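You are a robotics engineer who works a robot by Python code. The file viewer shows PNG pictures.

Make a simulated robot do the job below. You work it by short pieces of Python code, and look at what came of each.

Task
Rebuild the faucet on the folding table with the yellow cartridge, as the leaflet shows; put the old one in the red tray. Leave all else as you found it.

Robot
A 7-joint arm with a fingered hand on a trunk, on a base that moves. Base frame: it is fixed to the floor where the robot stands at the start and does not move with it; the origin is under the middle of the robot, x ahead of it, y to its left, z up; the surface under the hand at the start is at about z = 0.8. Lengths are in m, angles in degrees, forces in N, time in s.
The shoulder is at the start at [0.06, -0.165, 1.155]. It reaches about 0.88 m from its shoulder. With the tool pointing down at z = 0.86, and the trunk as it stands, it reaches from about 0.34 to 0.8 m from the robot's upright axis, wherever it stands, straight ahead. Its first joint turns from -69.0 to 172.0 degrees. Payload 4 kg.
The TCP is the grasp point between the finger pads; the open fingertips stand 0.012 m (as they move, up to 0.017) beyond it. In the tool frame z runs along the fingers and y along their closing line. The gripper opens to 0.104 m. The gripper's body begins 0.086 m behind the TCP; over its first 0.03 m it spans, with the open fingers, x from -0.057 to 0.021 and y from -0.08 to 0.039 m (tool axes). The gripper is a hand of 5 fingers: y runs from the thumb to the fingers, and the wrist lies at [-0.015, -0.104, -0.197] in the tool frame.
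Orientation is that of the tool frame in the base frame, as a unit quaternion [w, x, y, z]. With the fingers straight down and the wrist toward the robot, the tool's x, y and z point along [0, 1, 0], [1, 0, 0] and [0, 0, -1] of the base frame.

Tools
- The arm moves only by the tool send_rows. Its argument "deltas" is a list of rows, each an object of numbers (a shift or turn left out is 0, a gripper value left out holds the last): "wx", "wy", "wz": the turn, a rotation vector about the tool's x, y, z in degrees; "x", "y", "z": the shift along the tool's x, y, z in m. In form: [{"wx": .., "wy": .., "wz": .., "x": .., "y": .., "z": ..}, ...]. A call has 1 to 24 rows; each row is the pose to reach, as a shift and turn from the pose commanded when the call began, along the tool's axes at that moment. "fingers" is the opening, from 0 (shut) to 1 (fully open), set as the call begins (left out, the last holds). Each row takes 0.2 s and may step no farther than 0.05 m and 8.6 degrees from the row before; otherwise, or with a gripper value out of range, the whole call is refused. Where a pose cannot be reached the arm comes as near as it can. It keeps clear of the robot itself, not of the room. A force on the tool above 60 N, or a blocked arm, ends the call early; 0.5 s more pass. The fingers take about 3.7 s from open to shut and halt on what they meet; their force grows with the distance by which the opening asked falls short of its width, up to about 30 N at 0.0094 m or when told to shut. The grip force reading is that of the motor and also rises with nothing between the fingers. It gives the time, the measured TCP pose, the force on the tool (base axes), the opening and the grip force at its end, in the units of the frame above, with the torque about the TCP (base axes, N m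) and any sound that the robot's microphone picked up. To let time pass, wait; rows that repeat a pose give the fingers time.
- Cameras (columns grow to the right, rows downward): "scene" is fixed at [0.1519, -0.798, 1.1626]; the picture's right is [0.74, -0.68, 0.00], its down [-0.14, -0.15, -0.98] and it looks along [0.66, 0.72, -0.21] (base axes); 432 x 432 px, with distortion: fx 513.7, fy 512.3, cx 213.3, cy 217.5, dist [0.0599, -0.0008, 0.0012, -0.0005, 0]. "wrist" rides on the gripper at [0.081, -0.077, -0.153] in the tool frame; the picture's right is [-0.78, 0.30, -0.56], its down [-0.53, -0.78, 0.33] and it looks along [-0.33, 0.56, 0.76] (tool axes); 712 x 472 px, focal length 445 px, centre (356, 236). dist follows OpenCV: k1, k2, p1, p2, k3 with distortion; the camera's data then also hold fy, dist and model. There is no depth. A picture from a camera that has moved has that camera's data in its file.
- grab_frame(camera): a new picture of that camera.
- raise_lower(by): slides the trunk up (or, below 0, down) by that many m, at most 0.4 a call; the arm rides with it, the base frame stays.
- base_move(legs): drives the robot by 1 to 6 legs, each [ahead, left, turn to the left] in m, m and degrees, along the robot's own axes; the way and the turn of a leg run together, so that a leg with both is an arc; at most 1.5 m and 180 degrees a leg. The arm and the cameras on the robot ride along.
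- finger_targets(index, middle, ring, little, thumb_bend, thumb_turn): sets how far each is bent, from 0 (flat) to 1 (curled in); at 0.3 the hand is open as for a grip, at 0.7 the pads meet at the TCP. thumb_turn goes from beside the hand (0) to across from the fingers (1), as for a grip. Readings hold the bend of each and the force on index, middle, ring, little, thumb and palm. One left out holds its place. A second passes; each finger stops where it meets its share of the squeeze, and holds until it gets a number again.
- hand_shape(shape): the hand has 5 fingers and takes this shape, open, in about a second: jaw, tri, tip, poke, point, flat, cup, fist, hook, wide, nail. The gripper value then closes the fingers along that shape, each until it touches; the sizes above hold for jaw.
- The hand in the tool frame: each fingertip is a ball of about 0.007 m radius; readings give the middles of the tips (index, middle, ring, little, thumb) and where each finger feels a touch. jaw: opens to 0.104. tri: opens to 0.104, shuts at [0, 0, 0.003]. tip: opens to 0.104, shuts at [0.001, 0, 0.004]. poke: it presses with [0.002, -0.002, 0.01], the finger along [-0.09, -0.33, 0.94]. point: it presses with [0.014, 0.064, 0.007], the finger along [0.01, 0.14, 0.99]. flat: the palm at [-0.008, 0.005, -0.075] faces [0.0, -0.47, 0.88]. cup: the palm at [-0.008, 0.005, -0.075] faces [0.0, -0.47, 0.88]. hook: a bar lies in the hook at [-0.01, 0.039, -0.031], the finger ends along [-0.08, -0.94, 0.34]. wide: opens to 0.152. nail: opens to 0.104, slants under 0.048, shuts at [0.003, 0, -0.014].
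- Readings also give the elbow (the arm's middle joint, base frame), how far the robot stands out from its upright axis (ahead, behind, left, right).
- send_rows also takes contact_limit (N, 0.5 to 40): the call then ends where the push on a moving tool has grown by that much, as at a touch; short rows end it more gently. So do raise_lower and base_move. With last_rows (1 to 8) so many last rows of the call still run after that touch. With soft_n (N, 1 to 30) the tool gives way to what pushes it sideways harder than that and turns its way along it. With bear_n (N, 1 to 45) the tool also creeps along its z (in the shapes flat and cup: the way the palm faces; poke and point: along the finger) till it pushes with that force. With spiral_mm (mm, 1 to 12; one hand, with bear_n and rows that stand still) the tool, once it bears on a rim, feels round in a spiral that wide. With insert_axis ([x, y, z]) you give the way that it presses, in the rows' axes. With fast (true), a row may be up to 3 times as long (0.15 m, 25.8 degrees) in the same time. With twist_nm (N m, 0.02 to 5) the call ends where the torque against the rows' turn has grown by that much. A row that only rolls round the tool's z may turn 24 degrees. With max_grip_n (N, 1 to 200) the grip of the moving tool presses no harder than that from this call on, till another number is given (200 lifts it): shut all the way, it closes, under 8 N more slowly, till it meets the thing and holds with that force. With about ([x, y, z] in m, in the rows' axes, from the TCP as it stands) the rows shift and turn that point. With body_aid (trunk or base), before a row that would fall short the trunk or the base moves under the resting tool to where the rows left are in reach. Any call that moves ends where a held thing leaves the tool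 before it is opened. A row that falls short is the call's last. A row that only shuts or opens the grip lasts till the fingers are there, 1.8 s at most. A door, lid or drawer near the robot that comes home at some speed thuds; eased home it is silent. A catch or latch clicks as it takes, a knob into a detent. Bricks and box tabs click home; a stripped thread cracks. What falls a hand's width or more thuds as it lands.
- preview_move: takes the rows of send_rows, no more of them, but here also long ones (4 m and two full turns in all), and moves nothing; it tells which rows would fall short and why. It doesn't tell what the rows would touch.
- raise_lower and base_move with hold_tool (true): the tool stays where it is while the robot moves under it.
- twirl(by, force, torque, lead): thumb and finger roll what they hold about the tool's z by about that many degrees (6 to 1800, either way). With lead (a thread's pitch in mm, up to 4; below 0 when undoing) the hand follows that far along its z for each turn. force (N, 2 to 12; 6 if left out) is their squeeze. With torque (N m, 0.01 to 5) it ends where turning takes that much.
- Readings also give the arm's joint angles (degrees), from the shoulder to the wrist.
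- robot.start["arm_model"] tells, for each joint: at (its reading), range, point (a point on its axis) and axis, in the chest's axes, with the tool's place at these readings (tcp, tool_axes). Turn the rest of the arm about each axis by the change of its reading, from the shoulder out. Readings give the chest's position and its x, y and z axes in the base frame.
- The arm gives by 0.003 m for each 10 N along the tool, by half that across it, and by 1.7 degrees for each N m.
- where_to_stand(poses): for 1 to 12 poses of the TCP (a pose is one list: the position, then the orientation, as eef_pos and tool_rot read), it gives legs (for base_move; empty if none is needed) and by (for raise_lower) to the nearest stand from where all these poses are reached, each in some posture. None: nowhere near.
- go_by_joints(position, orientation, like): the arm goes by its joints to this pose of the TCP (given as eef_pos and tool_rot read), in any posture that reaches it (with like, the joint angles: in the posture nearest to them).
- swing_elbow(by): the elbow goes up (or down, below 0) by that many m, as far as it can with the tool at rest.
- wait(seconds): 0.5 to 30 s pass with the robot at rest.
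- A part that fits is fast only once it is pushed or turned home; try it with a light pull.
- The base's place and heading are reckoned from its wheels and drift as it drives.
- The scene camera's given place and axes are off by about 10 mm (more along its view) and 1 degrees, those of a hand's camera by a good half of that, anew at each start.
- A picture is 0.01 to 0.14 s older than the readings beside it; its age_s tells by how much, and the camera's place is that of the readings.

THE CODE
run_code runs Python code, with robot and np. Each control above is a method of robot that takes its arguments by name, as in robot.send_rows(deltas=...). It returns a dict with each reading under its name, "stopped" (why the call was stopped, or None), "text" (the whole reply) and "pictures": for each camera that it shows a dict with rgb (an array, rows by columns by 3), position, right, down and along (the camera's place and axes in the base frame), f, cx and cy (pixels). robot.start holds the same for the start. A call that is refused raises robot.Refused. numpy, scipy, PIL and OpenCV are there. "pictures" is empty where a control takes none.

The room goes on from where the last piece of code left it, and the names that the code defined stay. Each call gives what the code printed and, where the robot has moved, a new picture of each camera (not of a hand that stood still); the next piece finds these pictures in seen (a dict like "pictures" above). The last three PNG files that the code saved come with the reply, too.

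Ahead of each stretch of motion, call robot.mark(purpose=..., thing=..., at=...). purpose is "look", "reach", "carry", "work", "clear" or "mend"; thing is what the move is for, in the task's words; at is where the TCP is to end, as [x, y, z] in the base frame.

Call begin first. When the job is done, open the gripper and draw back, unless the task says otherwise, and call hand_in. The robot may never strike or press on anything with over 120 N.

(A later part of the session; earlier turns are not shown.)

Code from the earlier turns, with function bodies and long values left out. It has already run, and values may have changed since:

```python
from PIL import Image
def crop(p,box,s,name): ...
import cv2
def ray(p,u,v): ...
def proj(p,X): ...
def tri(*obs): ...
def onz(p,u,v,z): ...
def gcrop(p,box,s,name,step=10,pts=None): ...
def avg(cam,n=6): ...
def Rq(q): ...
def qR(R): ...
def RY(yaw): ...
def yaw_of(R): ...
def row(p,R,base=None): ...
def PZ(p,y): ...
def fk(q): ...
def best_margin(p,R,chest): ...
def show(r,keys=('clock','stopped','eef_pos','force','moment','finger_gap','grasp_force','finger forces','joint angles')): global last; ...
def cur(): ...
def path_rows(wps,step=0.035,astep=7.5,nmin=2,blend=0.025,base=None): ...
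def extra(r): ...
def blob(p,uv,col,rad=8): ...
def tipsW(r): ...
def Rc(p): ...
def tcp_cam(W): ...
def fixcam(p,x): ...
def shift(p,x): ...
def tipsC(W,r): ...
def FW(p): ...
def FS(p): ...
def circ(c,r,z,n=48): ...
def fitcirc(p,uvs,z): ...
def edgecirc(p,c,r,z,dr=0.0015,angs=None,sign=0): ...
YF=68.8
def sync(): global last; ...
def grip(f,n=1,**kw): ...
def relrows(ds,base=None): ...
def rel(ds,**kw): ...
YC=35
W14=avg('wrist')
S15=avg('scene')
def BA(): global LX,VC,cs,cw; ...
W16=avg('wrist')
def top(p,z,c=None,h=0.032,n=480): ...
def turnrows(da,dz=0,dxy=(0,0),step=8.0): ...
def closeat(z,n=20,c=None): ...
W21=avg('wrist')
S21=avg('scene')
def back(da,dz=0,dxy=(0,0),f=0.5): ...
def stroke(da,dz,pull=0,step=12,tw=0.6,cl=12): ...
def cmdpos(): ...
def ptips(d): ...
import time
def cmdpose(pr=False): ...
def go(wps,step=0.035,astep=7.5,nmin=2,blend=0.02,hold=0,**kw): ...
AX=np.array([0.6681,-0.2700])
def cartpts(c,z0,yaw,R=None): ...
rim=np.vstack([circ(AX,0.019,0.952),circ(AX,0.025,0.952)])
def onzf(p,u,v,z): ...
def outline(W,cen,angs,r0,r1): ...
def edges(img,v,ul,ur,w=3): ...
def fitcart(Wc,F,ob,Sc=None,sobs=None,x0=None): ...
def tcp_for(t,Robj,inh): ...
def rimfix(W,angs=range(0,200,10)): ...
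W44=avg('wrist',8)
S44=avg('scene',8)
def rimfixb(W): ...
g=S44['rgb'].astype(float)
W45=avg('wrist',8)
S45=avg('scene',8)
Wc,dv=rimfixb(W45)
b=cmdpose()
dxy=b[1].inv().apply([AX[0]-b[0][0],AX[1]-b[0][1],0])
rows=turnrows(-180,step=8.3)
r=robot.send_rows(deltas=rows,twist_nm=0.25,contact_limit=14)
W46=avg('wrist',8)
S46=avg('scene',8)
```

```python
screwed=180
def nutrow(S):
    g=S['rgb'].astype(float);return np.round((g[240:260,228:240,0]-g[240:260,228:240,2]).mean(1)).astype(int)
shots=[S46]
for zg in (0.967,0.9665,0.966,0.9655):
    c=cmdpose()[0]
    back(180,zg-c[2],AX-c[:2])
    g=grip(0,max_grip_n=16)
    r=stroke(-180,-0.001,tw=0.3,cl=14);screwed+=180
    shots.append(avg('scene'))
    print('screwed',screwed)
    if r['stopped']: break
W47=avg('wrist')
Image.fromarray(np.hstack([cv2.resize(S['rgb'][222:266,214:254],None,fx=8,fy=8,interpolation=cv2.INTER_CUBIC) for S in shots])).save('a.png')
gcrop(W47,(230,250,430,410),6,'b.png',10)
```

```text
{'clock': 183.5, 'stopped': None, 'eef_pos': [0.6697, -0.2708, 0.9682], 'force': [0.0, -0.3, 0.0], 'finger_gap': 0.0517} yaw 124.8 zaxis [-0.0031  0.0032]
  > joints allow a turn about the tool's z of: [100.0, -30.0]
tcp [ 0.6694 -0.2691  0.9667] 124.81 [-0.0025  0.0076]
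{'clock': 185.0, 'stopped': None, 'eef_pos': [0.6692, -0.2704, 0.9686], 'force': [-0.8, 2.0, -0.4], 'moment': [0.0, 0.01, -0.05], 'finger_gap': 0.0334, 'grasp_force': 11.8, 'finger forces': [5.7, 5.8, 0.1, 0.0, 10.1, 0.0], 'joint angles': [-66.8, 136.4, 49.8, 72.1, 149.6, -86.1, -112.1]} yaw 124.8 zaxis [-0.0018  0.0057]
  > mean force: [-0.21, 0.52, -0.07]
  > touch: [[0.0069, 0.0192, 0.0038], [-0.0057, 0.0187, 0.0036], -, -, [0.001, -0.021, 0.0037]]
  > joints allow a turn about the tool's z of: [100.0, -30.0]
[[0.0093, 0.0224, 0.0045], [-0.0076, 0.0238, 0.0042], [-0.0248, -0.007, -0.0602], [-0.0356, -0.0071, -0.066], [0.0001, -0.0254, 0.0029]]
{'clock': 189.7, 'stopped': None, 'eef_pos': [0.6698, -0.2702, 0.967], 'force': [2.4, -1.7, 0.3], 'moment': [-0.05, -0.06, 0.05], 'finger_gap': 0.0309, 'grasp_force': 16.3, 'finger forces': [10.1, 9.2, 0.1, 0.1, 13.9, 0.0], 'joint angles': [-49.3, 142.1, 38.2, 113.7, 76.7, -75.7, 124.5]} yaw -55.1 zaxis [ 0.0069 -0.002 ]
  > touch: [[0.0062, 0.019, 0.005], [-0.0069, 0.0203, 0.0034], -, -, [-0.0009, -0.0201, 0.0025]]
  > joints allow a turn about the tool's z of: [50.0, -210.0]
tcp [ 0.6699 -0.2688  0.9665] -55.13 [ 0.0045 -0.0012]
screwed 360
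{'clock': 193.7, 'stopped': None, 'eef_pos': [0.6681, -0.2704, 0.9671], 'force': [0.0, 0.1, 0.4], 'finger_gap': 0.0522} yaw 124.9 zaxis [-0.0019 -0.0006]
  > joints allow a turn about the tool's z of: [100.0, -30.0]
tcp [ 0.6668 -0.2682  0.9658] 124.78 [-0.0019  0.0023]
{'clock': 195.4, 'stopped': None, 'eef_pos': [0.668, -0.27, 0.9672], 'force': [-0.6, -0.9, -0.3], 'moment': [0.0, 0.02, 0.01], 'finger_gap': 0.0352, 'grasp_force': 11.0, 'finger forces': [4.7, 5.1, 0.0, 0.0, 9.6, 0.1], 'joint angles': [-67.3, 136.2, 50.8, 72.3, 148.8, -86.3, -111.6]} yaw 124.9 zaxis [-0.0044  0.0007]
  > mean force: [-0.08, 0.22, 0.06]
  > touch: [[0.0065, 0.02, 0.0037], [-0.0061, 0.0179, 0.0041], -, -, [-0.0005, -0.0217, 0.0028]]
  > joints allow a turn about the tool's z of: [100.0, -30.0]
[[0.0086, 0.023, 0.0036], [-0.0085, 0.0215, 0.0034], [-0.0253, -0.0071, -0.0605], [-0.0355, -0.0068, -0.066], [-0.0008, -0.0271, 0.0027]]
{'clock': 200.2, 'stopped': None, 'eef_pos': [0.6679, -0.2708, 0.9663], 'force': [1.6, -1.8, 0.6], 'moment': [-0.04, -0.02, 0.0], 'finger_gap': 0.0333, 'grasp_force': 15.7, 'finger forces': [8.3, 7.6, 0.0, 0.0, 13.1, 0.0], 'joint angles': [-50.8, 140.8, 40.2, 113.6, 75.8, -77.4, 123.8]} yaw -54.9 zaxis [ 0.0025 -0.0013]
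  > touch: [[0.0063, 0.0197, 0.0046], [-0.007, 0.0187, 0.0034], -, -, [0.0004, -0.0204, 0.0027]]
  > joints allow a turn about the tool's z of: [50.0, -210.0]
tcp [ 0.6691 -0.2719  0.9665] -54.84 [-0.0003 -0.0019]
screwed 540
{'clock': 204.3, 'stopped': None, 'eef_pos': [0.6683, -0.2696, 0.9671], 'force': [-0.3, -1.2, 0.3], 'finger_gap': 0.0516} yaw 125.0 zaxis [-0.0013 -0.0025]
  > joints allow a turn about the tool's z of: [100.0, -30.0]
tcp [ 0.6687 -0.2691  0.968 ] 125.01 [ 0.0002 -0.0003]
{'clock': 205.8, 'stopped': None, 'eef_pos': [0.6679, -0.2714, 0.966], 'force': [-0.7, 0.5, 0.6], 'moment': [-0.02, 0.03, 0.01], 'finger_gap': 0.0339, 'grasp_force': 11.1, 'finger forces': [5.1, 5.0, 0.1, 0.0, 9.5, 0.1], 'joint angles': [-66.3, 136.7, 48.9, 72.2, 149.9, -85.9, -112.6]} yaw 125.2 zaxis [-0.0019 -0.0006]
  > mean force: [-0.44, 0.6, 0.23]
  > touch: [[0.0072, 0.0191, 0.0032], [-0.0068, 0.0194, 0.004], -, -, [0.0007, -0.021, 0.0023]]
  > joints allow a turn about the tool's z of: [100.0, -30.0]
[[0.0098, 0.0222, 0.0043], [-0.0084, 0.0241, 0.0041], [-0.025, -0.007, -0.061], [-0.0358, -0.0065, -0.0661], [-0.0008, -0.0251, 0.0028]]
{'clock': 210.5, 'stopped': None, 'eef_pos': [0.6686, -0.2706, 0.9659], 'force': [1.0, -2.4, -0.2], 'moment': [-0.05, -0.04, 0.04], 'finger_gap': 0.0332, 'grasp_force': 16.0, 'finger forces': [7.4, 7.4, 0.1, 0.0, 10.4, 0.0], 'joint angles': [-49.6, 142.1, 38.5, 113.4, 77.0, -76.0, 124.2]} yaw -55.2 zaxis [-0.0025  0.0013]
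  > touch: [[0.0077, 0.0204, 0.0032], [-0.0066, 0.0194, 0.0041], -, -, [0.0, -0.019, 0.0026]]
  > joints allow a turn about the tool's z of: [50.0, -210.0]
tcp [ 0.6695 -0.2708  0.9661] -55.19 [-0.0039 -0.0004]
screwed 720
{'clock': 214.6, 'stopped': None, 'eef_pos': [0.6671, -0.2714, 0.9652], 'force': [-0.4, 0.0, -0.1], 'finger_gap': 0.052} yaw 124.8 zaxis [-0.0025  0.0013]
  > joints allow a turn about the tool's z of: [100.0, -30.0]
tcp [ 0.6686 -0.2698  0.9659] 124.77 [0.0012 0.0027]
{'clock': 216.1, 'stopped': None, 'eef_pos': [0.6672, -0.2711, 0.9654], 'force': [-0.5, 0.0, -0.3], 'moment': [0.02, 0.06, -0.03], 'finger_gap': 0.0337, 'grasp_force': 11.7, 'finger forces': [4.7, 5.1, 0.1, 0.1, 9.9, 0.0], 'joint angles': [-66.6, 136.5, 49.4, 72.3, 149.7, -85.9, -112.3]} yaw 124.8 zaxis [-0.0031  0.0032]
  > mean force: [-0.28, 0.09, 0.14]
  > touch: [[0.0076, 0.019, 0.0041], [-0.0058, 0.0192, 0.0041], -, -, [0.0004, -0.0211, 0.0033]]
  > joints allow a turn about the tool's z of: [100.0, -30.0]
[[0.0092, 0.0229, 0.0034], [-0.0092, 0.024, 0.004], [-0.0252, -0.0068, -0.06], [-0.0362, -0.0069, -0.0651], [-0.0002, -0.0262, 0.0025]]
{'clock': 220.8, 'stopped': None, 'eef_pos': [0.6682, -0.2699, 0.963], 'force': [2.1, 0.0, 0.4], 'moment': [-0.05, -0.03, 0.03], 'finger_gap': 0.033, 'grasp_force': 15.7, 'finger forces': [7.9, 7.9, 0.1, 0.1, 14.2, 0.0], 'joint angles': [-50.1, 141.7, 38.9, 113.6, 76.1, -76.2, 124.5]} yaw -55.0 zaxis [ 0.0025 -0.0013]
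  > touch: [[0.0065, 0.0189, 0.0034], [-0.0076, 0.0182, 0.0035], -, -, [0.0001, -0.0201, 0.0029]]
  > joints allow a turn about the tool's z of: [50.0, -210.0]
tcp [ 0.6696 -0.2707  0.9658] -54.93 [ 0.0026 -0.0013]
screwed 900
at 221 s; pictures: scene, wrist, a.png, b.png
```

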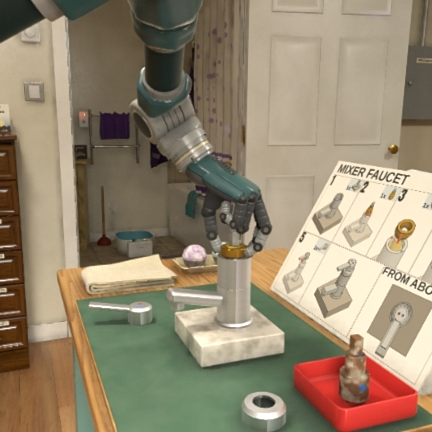

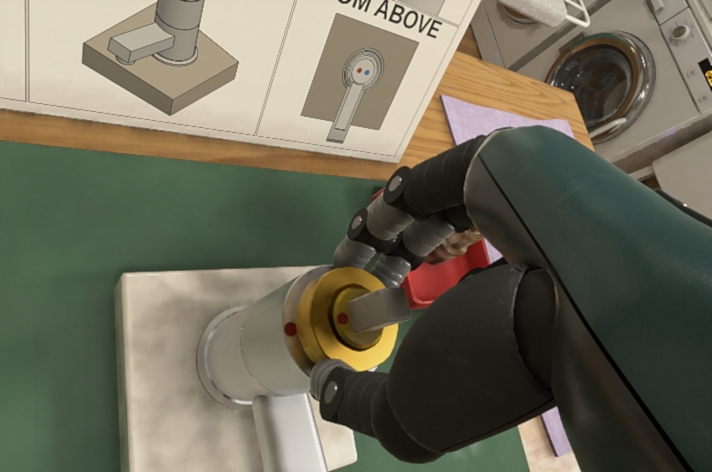

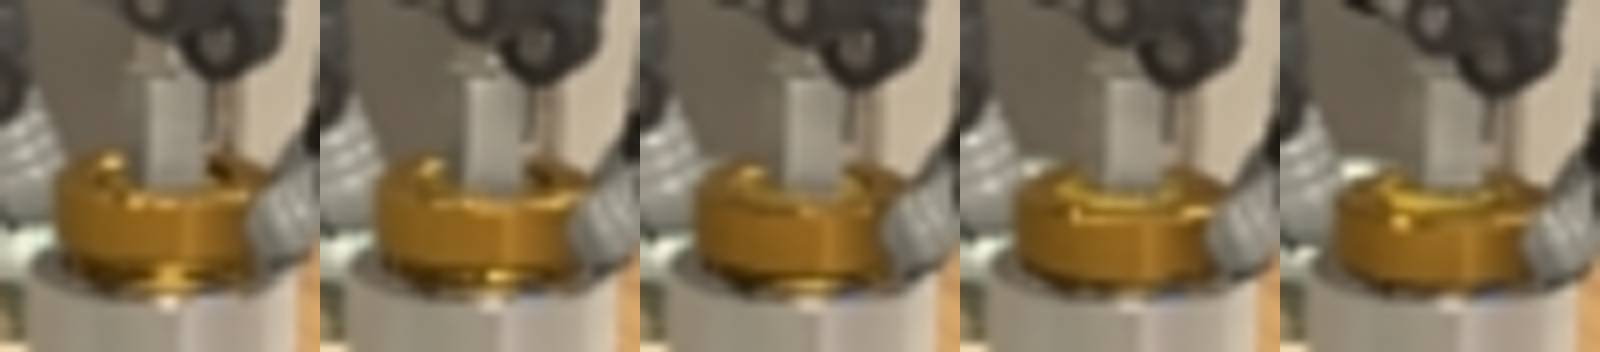

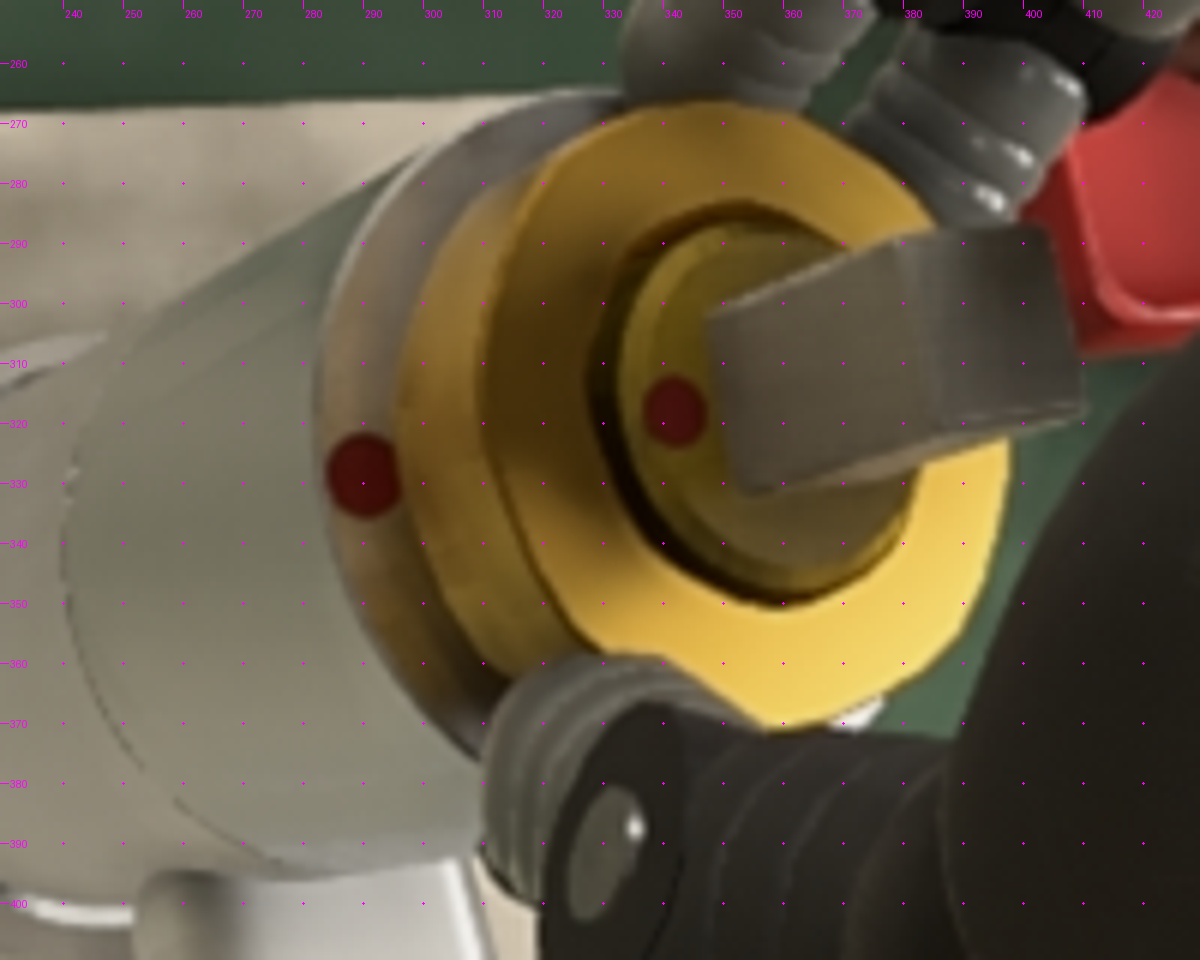

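```python
c=cmdpose()[0]
back(188,0.965-c[2],AX-c[:2])
g=grip(0,max_grip_n=20)
angs=np.cumsum([5]+[12]*9+[10,9,8,8,7,7,6,6,6,5,5,5,5,4]);print(angs[-1],len(angs))
rows=[dict(wz=float(a)) for a in angs]
for i in range(12,24): rows[i]['z']=0.0007*min(1,(i-11)/4)
t=robot.preview_move(deltas=rows)['text'];print(t[:100]);assert t.startswith('every')
r=robot.send_rows(deltas=rows,twist_nm=0.3,contact_limit=14);show(r);extra(r);sync();print(r['fingertips'])
W48=avg('wrist');S48=avg('scene')
Image.fromarray(np.hstack([cv2.resize(S['rgb'][222:266,214:254],None,fx=12,fy=12,interpolation=cv2.INTER_CUBIC) for S in (S15,S21,S48)])).save('a.png')
Image.fromarray(np.hstack([top(FW(W),0.9655) for W in (W16,W21,W48)])).save('b.png')
```

```text
{'clock': 225.2, 'stopped': None, 'eef_pos': [0.6671, -0.271, 0.9665], 'force': [-0.2, 0.1, 0.6], 'finger_gap': 0.0522} yaw 133.1 zaxis [-0.0003  0.0063]
  > joints allow a turn about the tool's z of: [110.0, -20.0]
tcp [ 0.6681 -0.2693  0.9646] 132.96 [0.0006 0.0093]
{'clock': 226.7, 'stopped': None, 'eef_pos': [0.6681, -0.2711, 0.9648], 'force': [0.4, -2.0, 0.9], 'moment': [-0.01, -0.04, -0.01], 'finger_gap': 0.0336, 'grasp_force': 20.1, 'finger forces': [8.9, 9.0, 0.0, 0.1, 19.5, 0.0], 'joint angles': [-66.7, 139.4, 47.9, 70.0, 149.9, -89.7, -119.6]} yaw 132.9 zaxis [0.0004 0.0045]
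  > mean force: [0.05, -0.29, 0.12]
  > touch: [[0.0071, 0.0198, 0.0044], [-0.0084, 0.0186, 0.0023], -, -, [-0.0002, -0.0205, 0.0033]]
  > joints allow a turn about the tool's z of: [110.0, -20.0]
[[0.0086, 0.0235, 0.0043], [-0.0094, 0.0234, 0.0028], [-0.0244, -0.0067, -0.0597], [-0.0365, -0.0074, -0.0663], [0.0002, -0.0256, 0.0031]]
204 24
every row is in reach
fingertips at the last pose, as now bent (base frame): [[0.684, -0.289, 0.96],
{'clock': 233.0, 'stopped': 'stopped in row 23: the torque grew by the amount asked; the commanded pose is now the measured one', 'eef_pos': [0.6678, -0.2689, 0.9641], 'force': [3.6, -0.6, 0.9], 'moment': [-0.02, -0.01, 0.31], 'finger_gap': 0.0315, 'grasp_force': 19.8, 'finger forces': [15.0, 10.1, 0.0, 0.0, 18.6, 0.0], 'joint angles': [-51.2, 142.9, 39.9, 112.3, 78.1, -78.8, 128.1]} yaw -59.9 zaxis [ 0.0068 -0.0023]
  > touch: [[0.0077, 0.019, 0.0035], [-0.0066, 0.0201, 0.003], -, -, [0.0003, -0.0195, 0.0024]]
  > joints allow a turn about the tool's z of: [50.0, -210.0]
  > stopped in row 23: the torque grew by the amount asked; the commanded pose is now the measured one
tcp [ 0.6694 -0.2694  0.9634] -59.82 [ 0.0068 -0.0034]
[[0.0097, 0.0231, 0.0037], [-0.0094, 0.0234, 0.0028], [-0.0254, -0.0033, -0.0645], [-0.0364, -0.0059, -0.0714], [-0.0008, -0.0254, 0.0032]]
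at 233 s; pictures: scene, wrist, a.png, b.png
```

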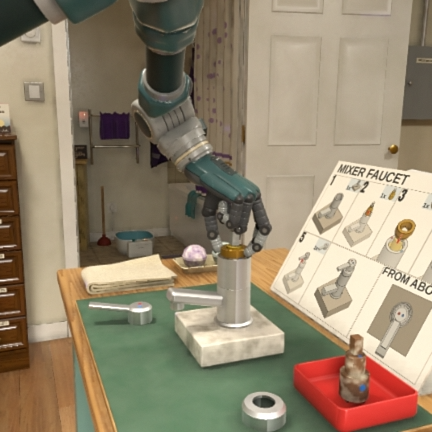

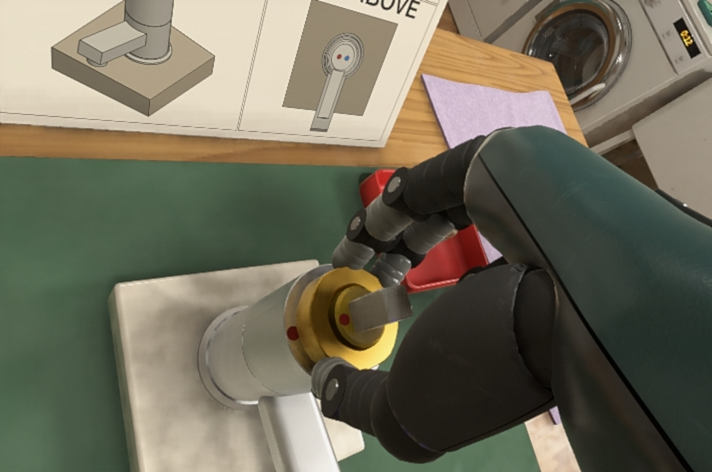

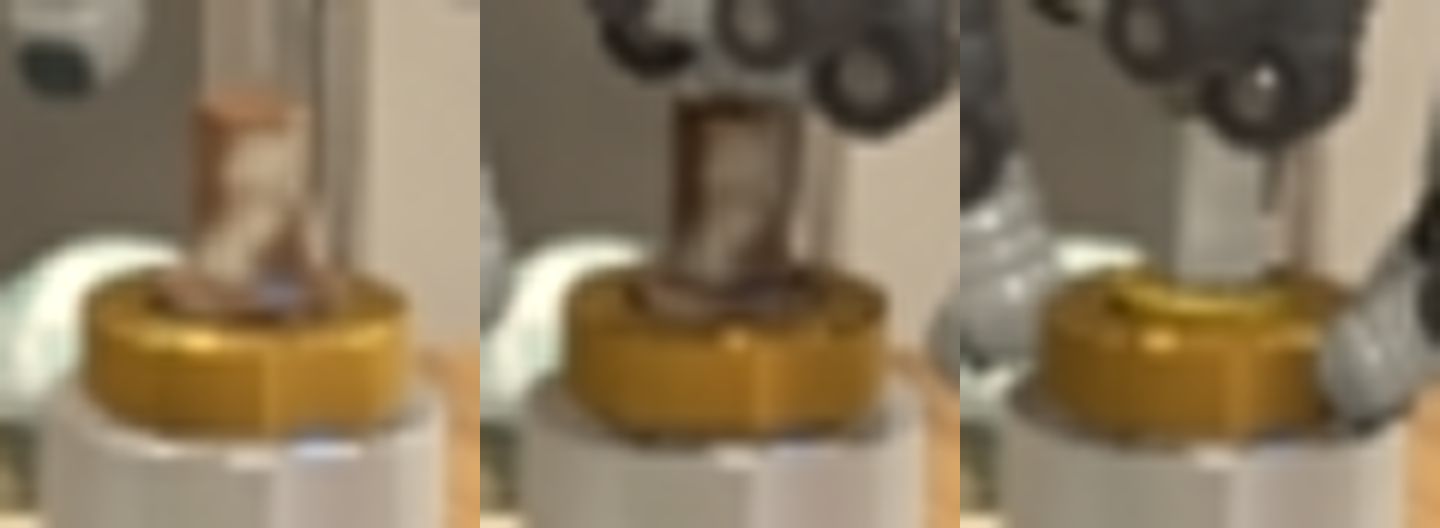

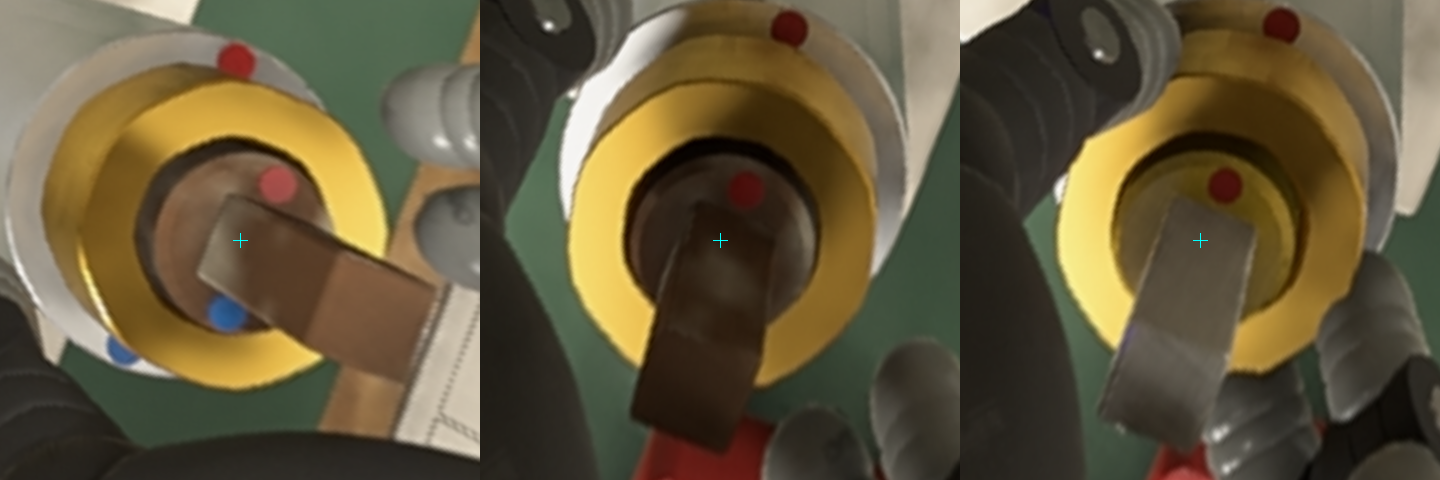

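```python
r=robot.send_rows(deltas=[dict(wz=a) for a in (1.5,3,4.5,6,7.5,9)],twist_nm=0.13);show(r);extra(r);sync();print(r['fingertips'])
W49=avg('wrist');S49=avg('scene')
Image.fromarray(np.hstack([top(rimfix(W)[0],0.9655,n=600) for W in (W48,W49)])).save('b.png')
```

```text
{'clock': 234.4, 'stopped': 'stopped in row 5: the torque grew by the amount asked; the commanded pose is now the measured one', 'eef_pos': [0.6705, -0.27, 0.9648], 'force': [2.5, 0.9, 0.7], 'moment': [-0.01, 0.02, 0.4], 'finger_gap': 0.0315, 'grasp_force': 20.8, 'finger forces': [14.9, 10.6, 0.1, 0.0, 20.0, 0.0], 'joint angles': [-53.9, 141.9, 43.6, 111.0, 78.4, -83.0, 130.0]} yaw -63.5 zaxis [0.0102 0.0003]
  > touch: [[0.0074, 0.0184, 0.004], [-0.0063, 0.0201, 0.0043], -, -, [0.0001, -0.0193, 0.0028]]
  > joints allow a turn about the tool's z of: [40.0, -220.0]
  > stopped in row 5: the torque grew by the amount asked; the commanded pose is now the measured one
tcp [ 0.6708 -0.2704  0.9642] -63.56 [ 0.0075 -0.004 ]
[[0.0091, 0.0221, 0.0046], [-0.0094, 0.0238, 0.0035], [-0.0254, -0.0033, -0.0645], [-0.0364, -0.0059, -0.0714], [-0.001, -0.0257, 0.0027]]
rim centre as seen [ 0.6692 -0.2689]
rim centre as seen [ 0.6695 -0.2707]
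at 234 s; pictures: scene, wrist, b.png
```

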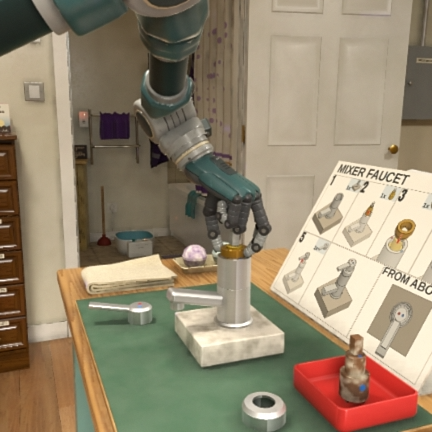

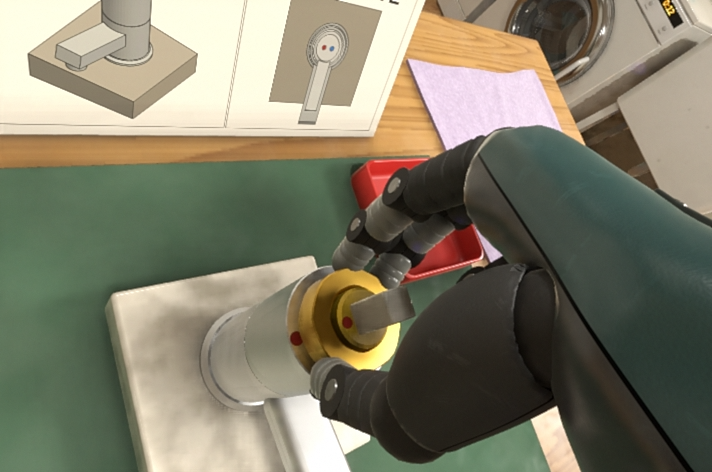

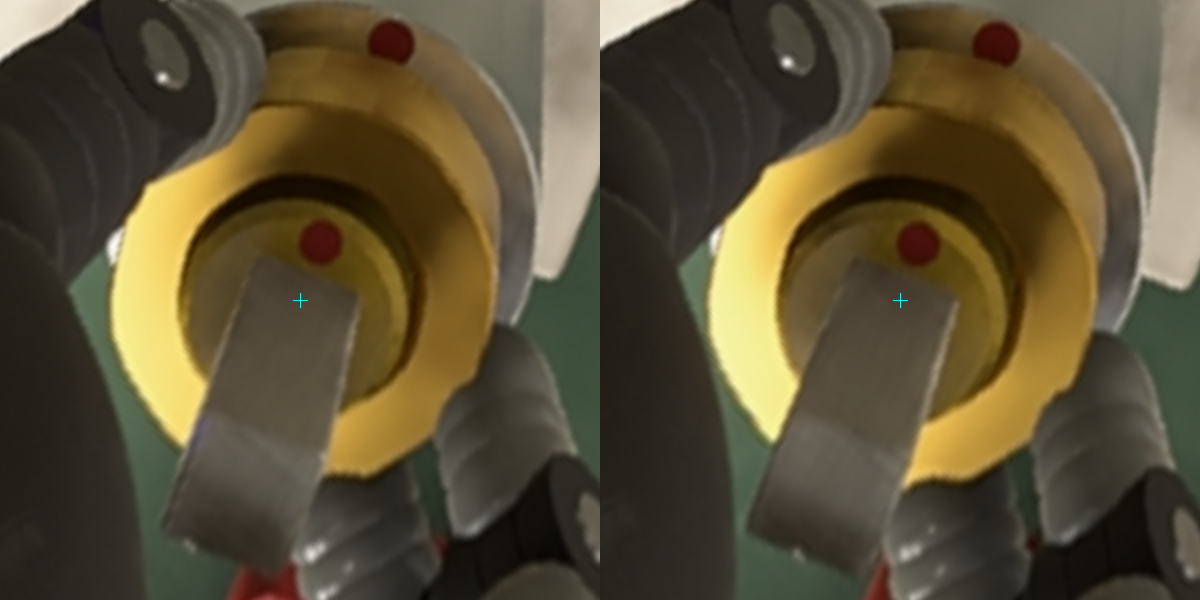

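```python
f,uvs=edgecirc(FW(W14),(0.5545,-0.438),0.0223,0.836,0.002,sign=-1,angs=range(20,260,10));print(f)
robot.mark(purpose='clear',thing='brass ring',at=[*AX,1.02])
grip(0.62)
W50=avg('wrist');S50=avg('scene')
c=cmdpose()[0];SC=np.array([0.5548,-0.4378])
robot.mark(purpose='reach',thing='chrome cap',at=[*SC,0.827])
go([((c[0],c[1],1.035),-55),((0.57,-0.42,0.96),15),((*SC,0.90),YC),((*SC,0.855),YC)],step=0.035,blend=0.02,astep=8)
p,R=sync()
W51=avg('wrist')
f,uvs=edgecirc(FW(W51),SC,0.0223,0.836,0.002,sign=-1,angs=range(20,260,10));print(f)
gcrop(W51,(250,250,420,420),6,'c.png',10,pts=np.vstack([uvs,proj(FW(W51),circ(SC,0.0128,0.836))]))
Image.fromarray(np.hstack([cv2.resize(S['rgb'][222:266,214:254],None,fx=12,fy=12,interpolation=cv2.INTER_CUBIC) for S in (S15,S50)])).save('a.png')
```

```text
(array([ 0.5542, -0.4377]), np.float64(0.0219), np.float64(0.002))
{'clock': 236.1, 'stopped': None, 'eef_pos': [0.6691, -0.2691, 0.9644], 'force': [0.7, -0.9, 0.5], 'moment': [0.0, 0.01, 0.02], 'finger_gap': 0.0648, 'grasp_force': 0.1, 'finger forces': [0.1, 0.1, 0.0, 0.0, 0.1, 0.1], 'joint angles': [-54.0, 142.1, 43.6, 110.7, 78.8, -83.2, 130.4]} yaw -64.2 zaxis [ 0.0087 -0.0021]
  > mean force: [0.94, 0.01, 0.03]
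  > joints allow a turn about the tool's z of: [40.0, -220.0]
[[0.0094, 0.0404, 0.004], [-0.0093, 0.0397, 0.004], [-0.0249, -0.0055, -0.0567], [-0.0374, -0.0077, -0.0629], [0.0001, -0.0406, 0.003]]
{'clock': 239.9, 'stopped': None, 'eef_pos': [0.556, -0.4374, 0.8541], 'force': [0.4, 0.4, -0.8], 'moment': [-0.01, 0.0, -0.04], 'finger_gap': 0.0648, 'grasp_force': 0.1, 'finger forces': [0.1, 0.1, 0.0, 0.0, 0.0, 0.0], 'joint angles': [-30.5, 69.4, 27.5, 107.5, 90.9, -58.7, -33.1]} yaw 35.1 zaxis [0.0009 0.0018]
  > joints allow a turn about the tool's z of: [170.0, -160.0]
tcp [ 0.5544 -0.4378  0.8535] 35.13 [0.0032 0.0012]
(array([ 0.5543, -0.4383]), np.float64(0.0223), np.float64(0.0023))
at 240 s; pictures: scene, wrist, c.png, a.png
```

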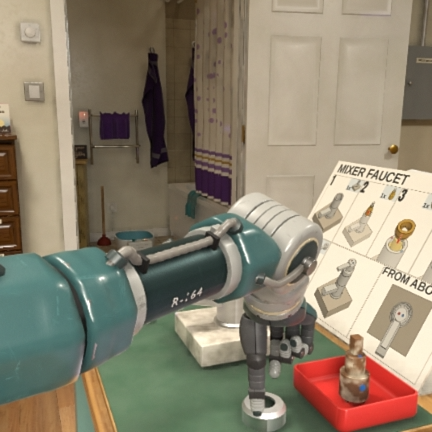

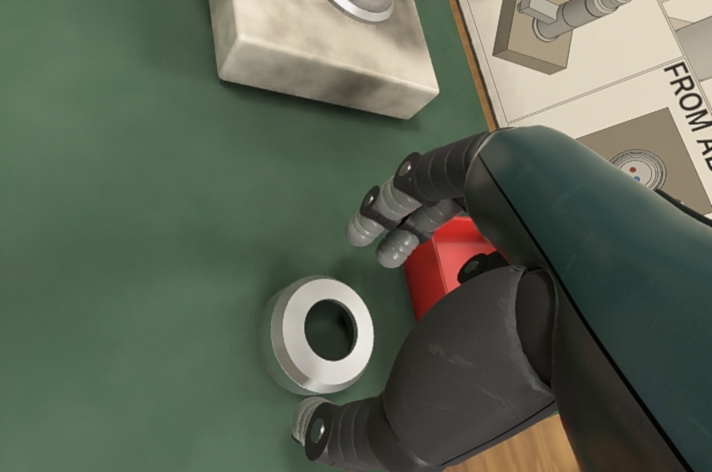

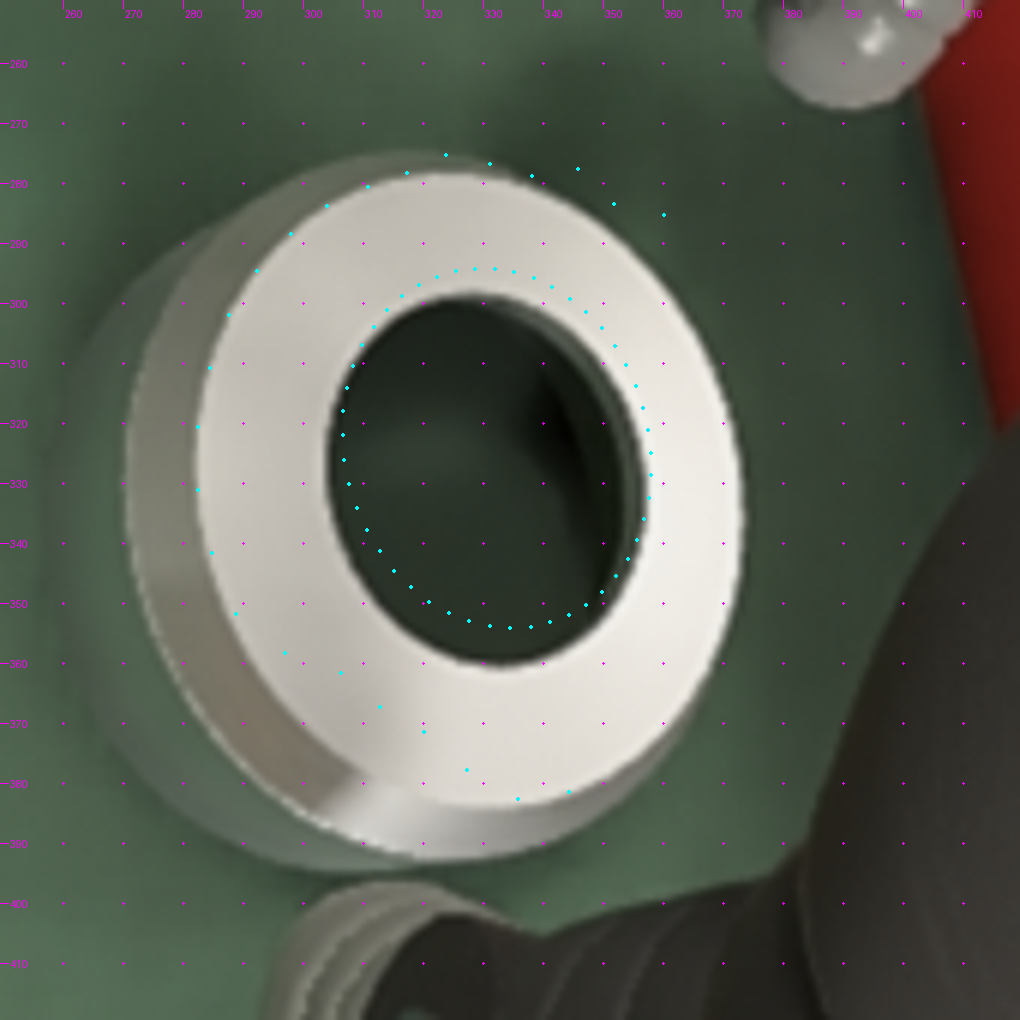

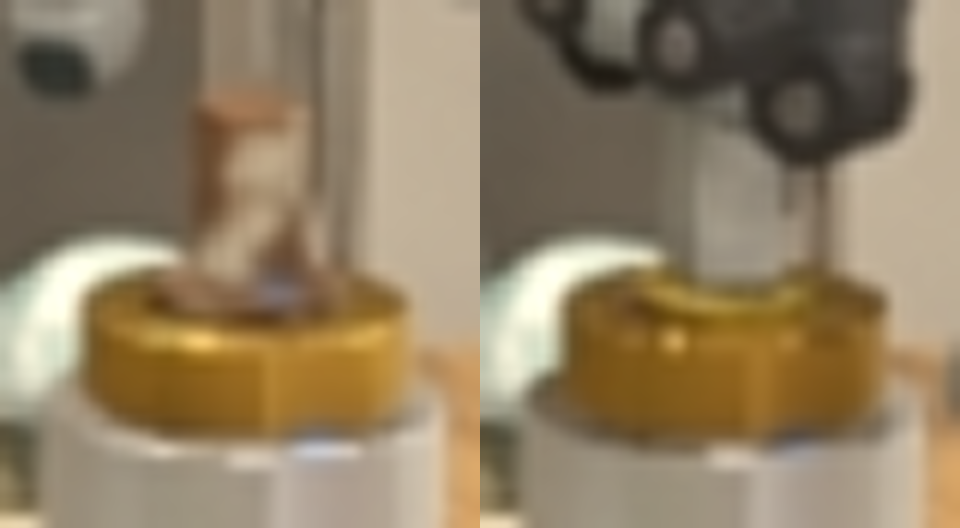

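```python
c0_=onzf(FW(W51),330.5,329.3,0.836)[:2]
f,uvs=edgecirc(FW(W51),c0_,0.013,0.836,0.0012,sign=1);print(f)
f2,_=edgecirc(FW(W51),f[0],0.0223,0.836,0.001,sign=-1);print(f2)
SC=(f[0]+f2[0])/2+[0.0005,0.0002]
go([((*SC,0.8275),YC)],step=0.012)
p,R=sync();W52=avg('wrist')
r=grip(0,max_grip_n=18);time.sleep(0.6)
W53=avg('wrist');pC2,_=sync()
assert min(np.array(r['finger forces'])[[0,1,4]])>2
c=cmdpose()[0]
robot.mark(purpose='carry',thing='chrome cap',at=[*AX,0.965])
YC2=0
go([((c[0],c[1],0.90),YC),((0.62,-0.34,1.03),15),((*AX,1.035),YC2),((*AX,1.008),YC2)],step=0.032,blend=0.02)
p,R=sync()
W54=avg('wrist',8);S54=avg('scene',8)
zt=p[2]+(0.836-pC2[2])
pts=np.vstack([circ(AX,0.0223,zt),circ(AX,0.013,zt),circ(AX,0.0252,zt-0.0225)])
gcrop(FS(S54),(200,195,270,265),14,'a.png',5,pts=proj(FS(S54),pts))
Wc,dv=rimfix(W54)
gcrop(Wc,(230,240,430,410),6,'b.png',10,pts=proj(Wc,np.vstack([pts,rim])))
Image.fromarray(np.hstack([cv2.resize(W['rgb'][240:400,270:430],None,fx=3,fy=3,interpolation=cv2.INTER_CUBIC) for W in (W52,W53,W54)])).save('c.png')
```

```text
(array([ 0.5528, -0.4393]), np.float64(0.0132), np.float64(0.0002))
(array([ 0.5523, -0.4392]), np.float64(0.0223), np.float64(0.0004))
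{'clock': 241.6, 'stopped': None, 'eef_pos': [0.5535, -0.4384, 0.8259], 'force': [0.4, -0.3, -0.3], 'moment': [0.02, 0.0, 0.0], 'finger_gap': 0.0648, 'grasp_force': 0.1, 'finger forces': [0.0, 0.0, 0.1, 0.0, 0.0, 0.1], 'joint angles': [-29.4, 68.4, 22.8, 105.8, 89.9, -55.6, -35.2]} yaw 35.1 zaxis [-0.0009  0.0027]
  > joints allow a turn about the tool's z of: [170.0, -160.0]
tcp [ 0.5528 -0.4373  0.8243] 35.11 [0.001  0.0012]
{'clock': 243.5, 'stopped': None, 'eef_pos': [0.5535, -0.4385, 0.8259], 'force': [-0.2, 0.3, -0.7], 'moment': [0.0, -0.02, 0.02], 'finger_gap': 0.0418, 'grasp_force': 18.3, 'finger forces': [8.2, 9.3, 0.1, 0.0, 17.1, 0.0], 'joint angles': [-29.4, 68.4, 22.8, 105.8, 89.9, -55.6, -35.2]} yaw 35.1 zaxis [-0.0009  0.0027]
  > mean force: [-0.11, -0.01, 0.06]
  > touch: [[0.0065, 0.0234, 0.0038], [-0.0074, 0.0241, 0.004], -, -, [-0.0008, -0.0261, 0.0039]]
  > joints allow a turn about the tool's z of: [170.0, -160.0]
[[0.0093, 0.0268, 0.0033], [-0.0089, 0.0281, 0.0045], [-0.0249, -0.0072, -0.0607], [-0.0352, -0.0063, -0.0672], [-0.0004, -0.0301, 0.0025]]
tcp [ 0.5528 -0.4374  0.8243] 35.1 [0.0008 0.001 ]
{'clock': 246.6, 'stopped': None, 'eef_pos': [0.67, -0.2709, 1.0092], 'force': [-0.1, -1.1, -0.2], 'moment': [0.03, 0.01, 0.0], 'finger_gap': 0.0405, 'grasp_force': 17.7, 'finger forces': [7.7, 8.5, 0.0, 0.0, 16.9, 0.1], 'joint angles': [-39.1, 122.8, 36.1, 117.7, 74.8, -49.6, 62.2]} yaw 0.2 zaxis [ 0.0014 -0.0014]
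  > touch: [[0.008, 0.0219, 0.0039], [-0.0074, 0.0237, 0.0046], -, -, [0.0002, -0.0259, 0.0037]]
  > joints allow a turn about the tool's z of: [120.0, -160.0]
tcp [ 0.6706 -0.2709  1.0074] 0.11 [-0.0006 -0.0035]
rim centre as seen [ 0.6678 -0.2695]
at 247 s; pictures: scene, wrist, a.png, b.png, c.png
```

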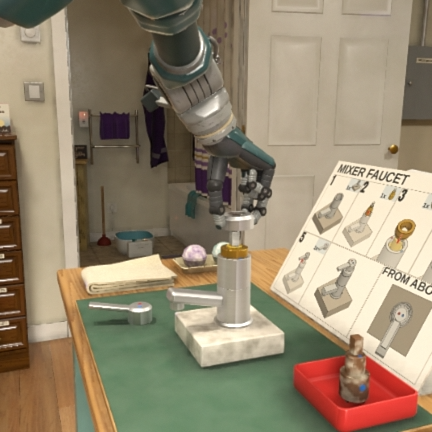

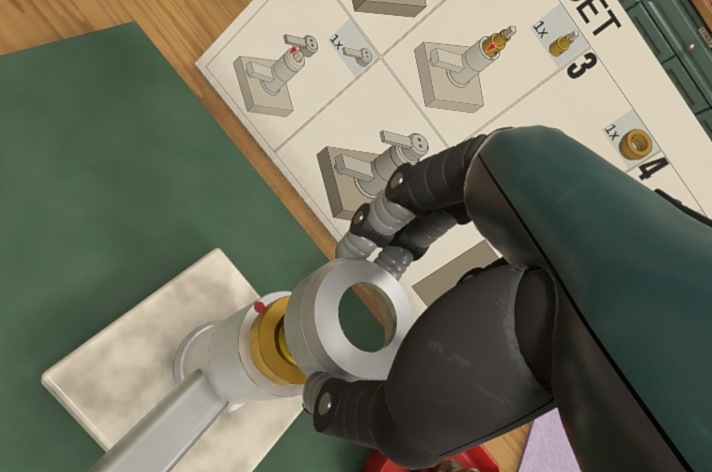

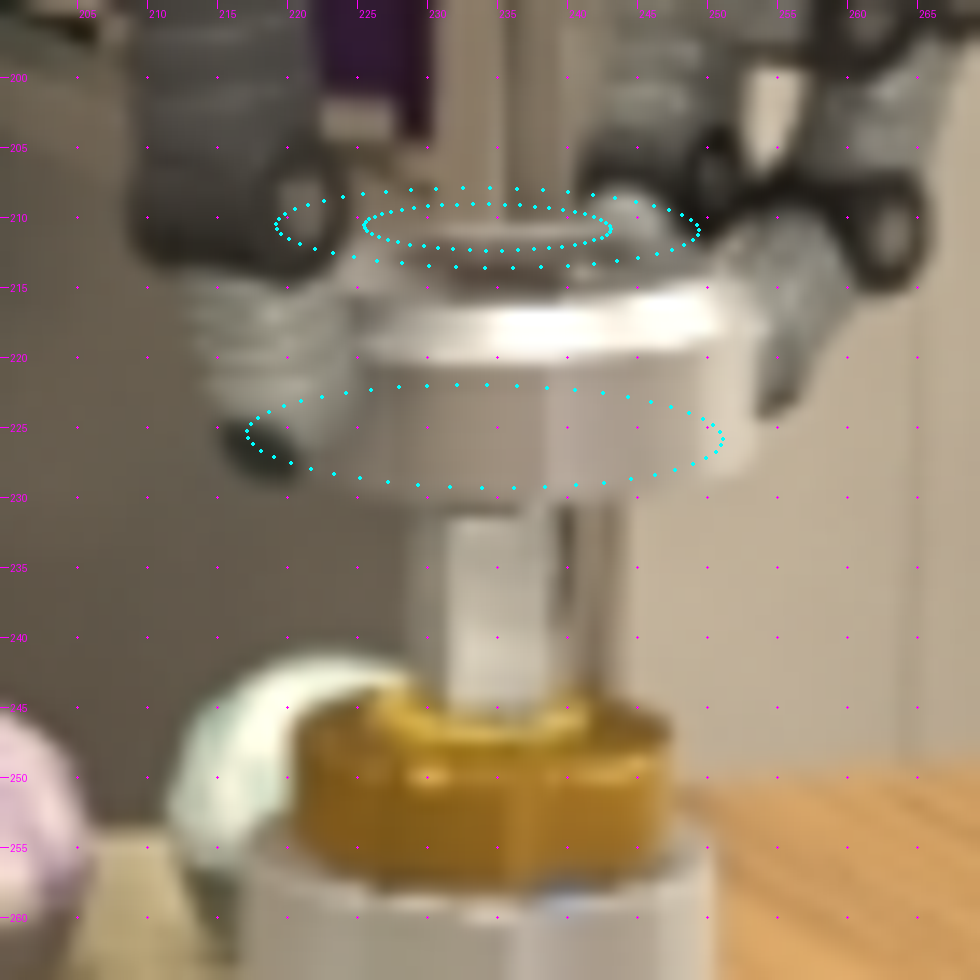

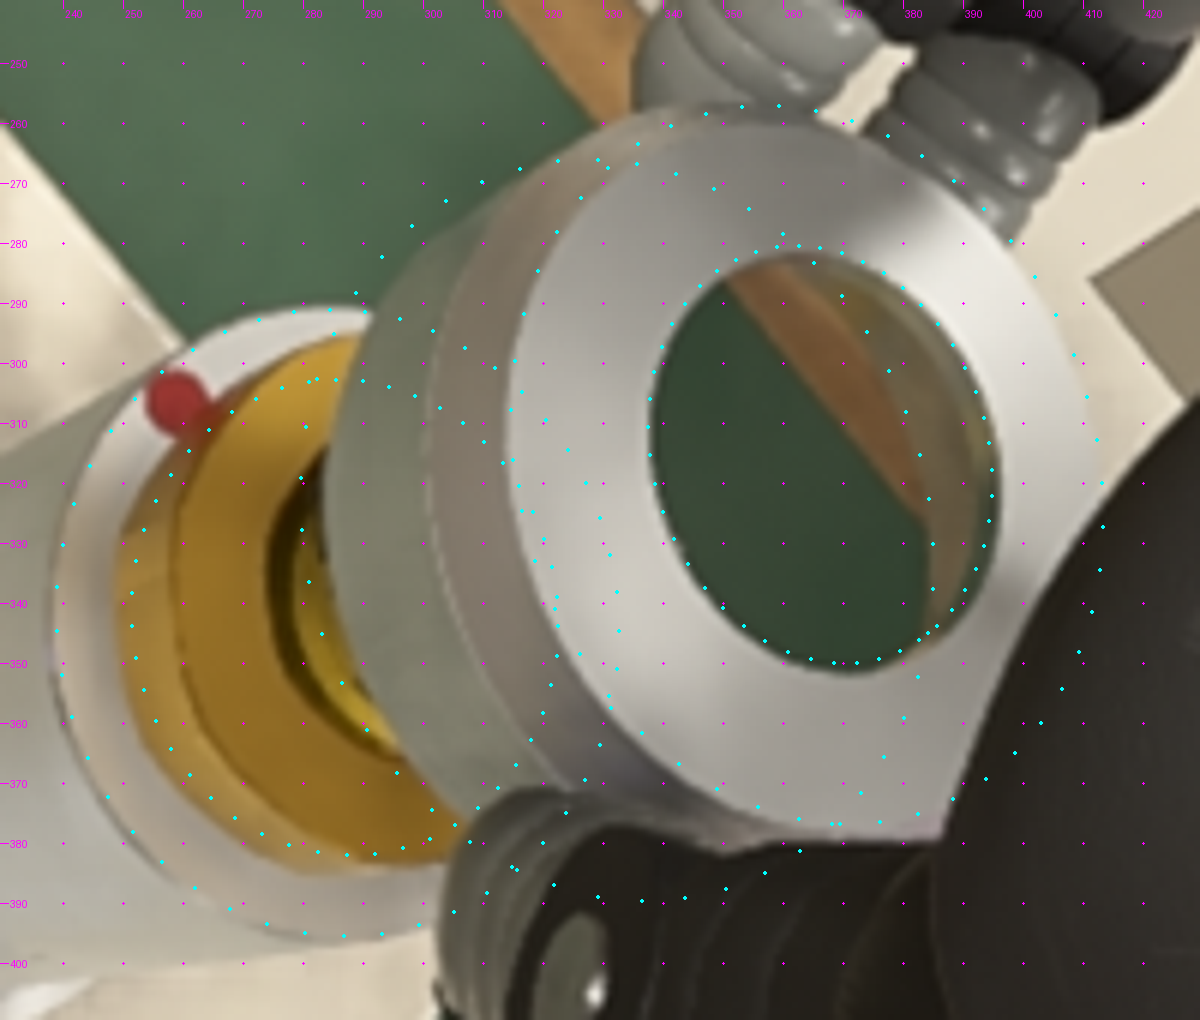

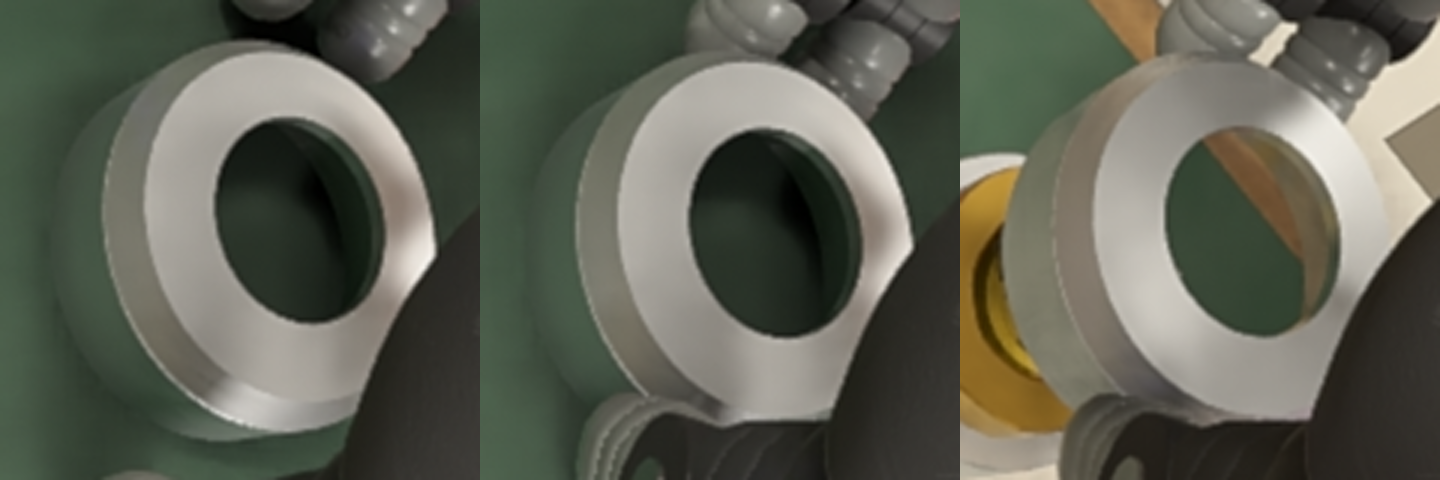

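```python
r=rel([(-0.0013*min(1,i/2),0.0008*min(1,i/2),-0.0057*i) for i in range(1,5)]);p,R=sync()
W55=avg('wrist',8);S55=avg('scene',8)
Wc,dv=rimfix(W55)
zt=p[2]+0.0085
for z in (zt-0.001,zt,zt+0.001):
    c0_=onzf(Wc,367,316.7,z)[:2];print(z,c0_.round(4))
pts=np.vstack([circ(AX,0.0223,zt),circ(AX,0.013,zt),circ(AX,0.025,zt-0.0215)])
gcrop(FS(S55),(200,205,270,275),14,'a.png',5,pts=proj(FS(S55),pts))
gcrop(Wc,(230,240,430,410),6,'b.png',10,pts=proj(Wc,np.vstack([pts,rim])))
```

```text
{'clock': 247.8, 'stopped': None, 'eef_pos': [0.6685, -0.2691, 0.9842], 'force': [-0.2, 0.9, -1.0], 'moment': [-0.01, 0.0, 0.0], 'finger_gap': 0.0408, 'grasp_force': 18.4, 'finger forces': [9.1, 8.9, 0.0, 0.0, 17.4, 0.0], 'joint angles': [-41.9, 122.8, 35.1, 118.8, 69.9, -47.8, 66.3]} yaw 0.2 zaxis [ 0.0014 -0.0014]
  > touch: [[0.0066, 0.0226, 0.004], [-0.0072, 0.0244, 0.0042], -, -, [-0.0004, -0.0261, 0.0031]]
  > joints allow a turn about the tool's z of: [110.0, -160.0]
tcp [ 0.6677 -0.2676  0.9845] 0.07 [ 0.0011 -0.0048]
rim centre as seen [ 0.6681 -0.2684]
0.9919755727492379 [ 0.6662 -0.2704]
0.9929755727492379 [ 0.6657 -0.2698]
0.9939755727492379 [ 0.6652 -0.2692]
at 248 s; pictures: scene, wrist, a.png, b.png
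```

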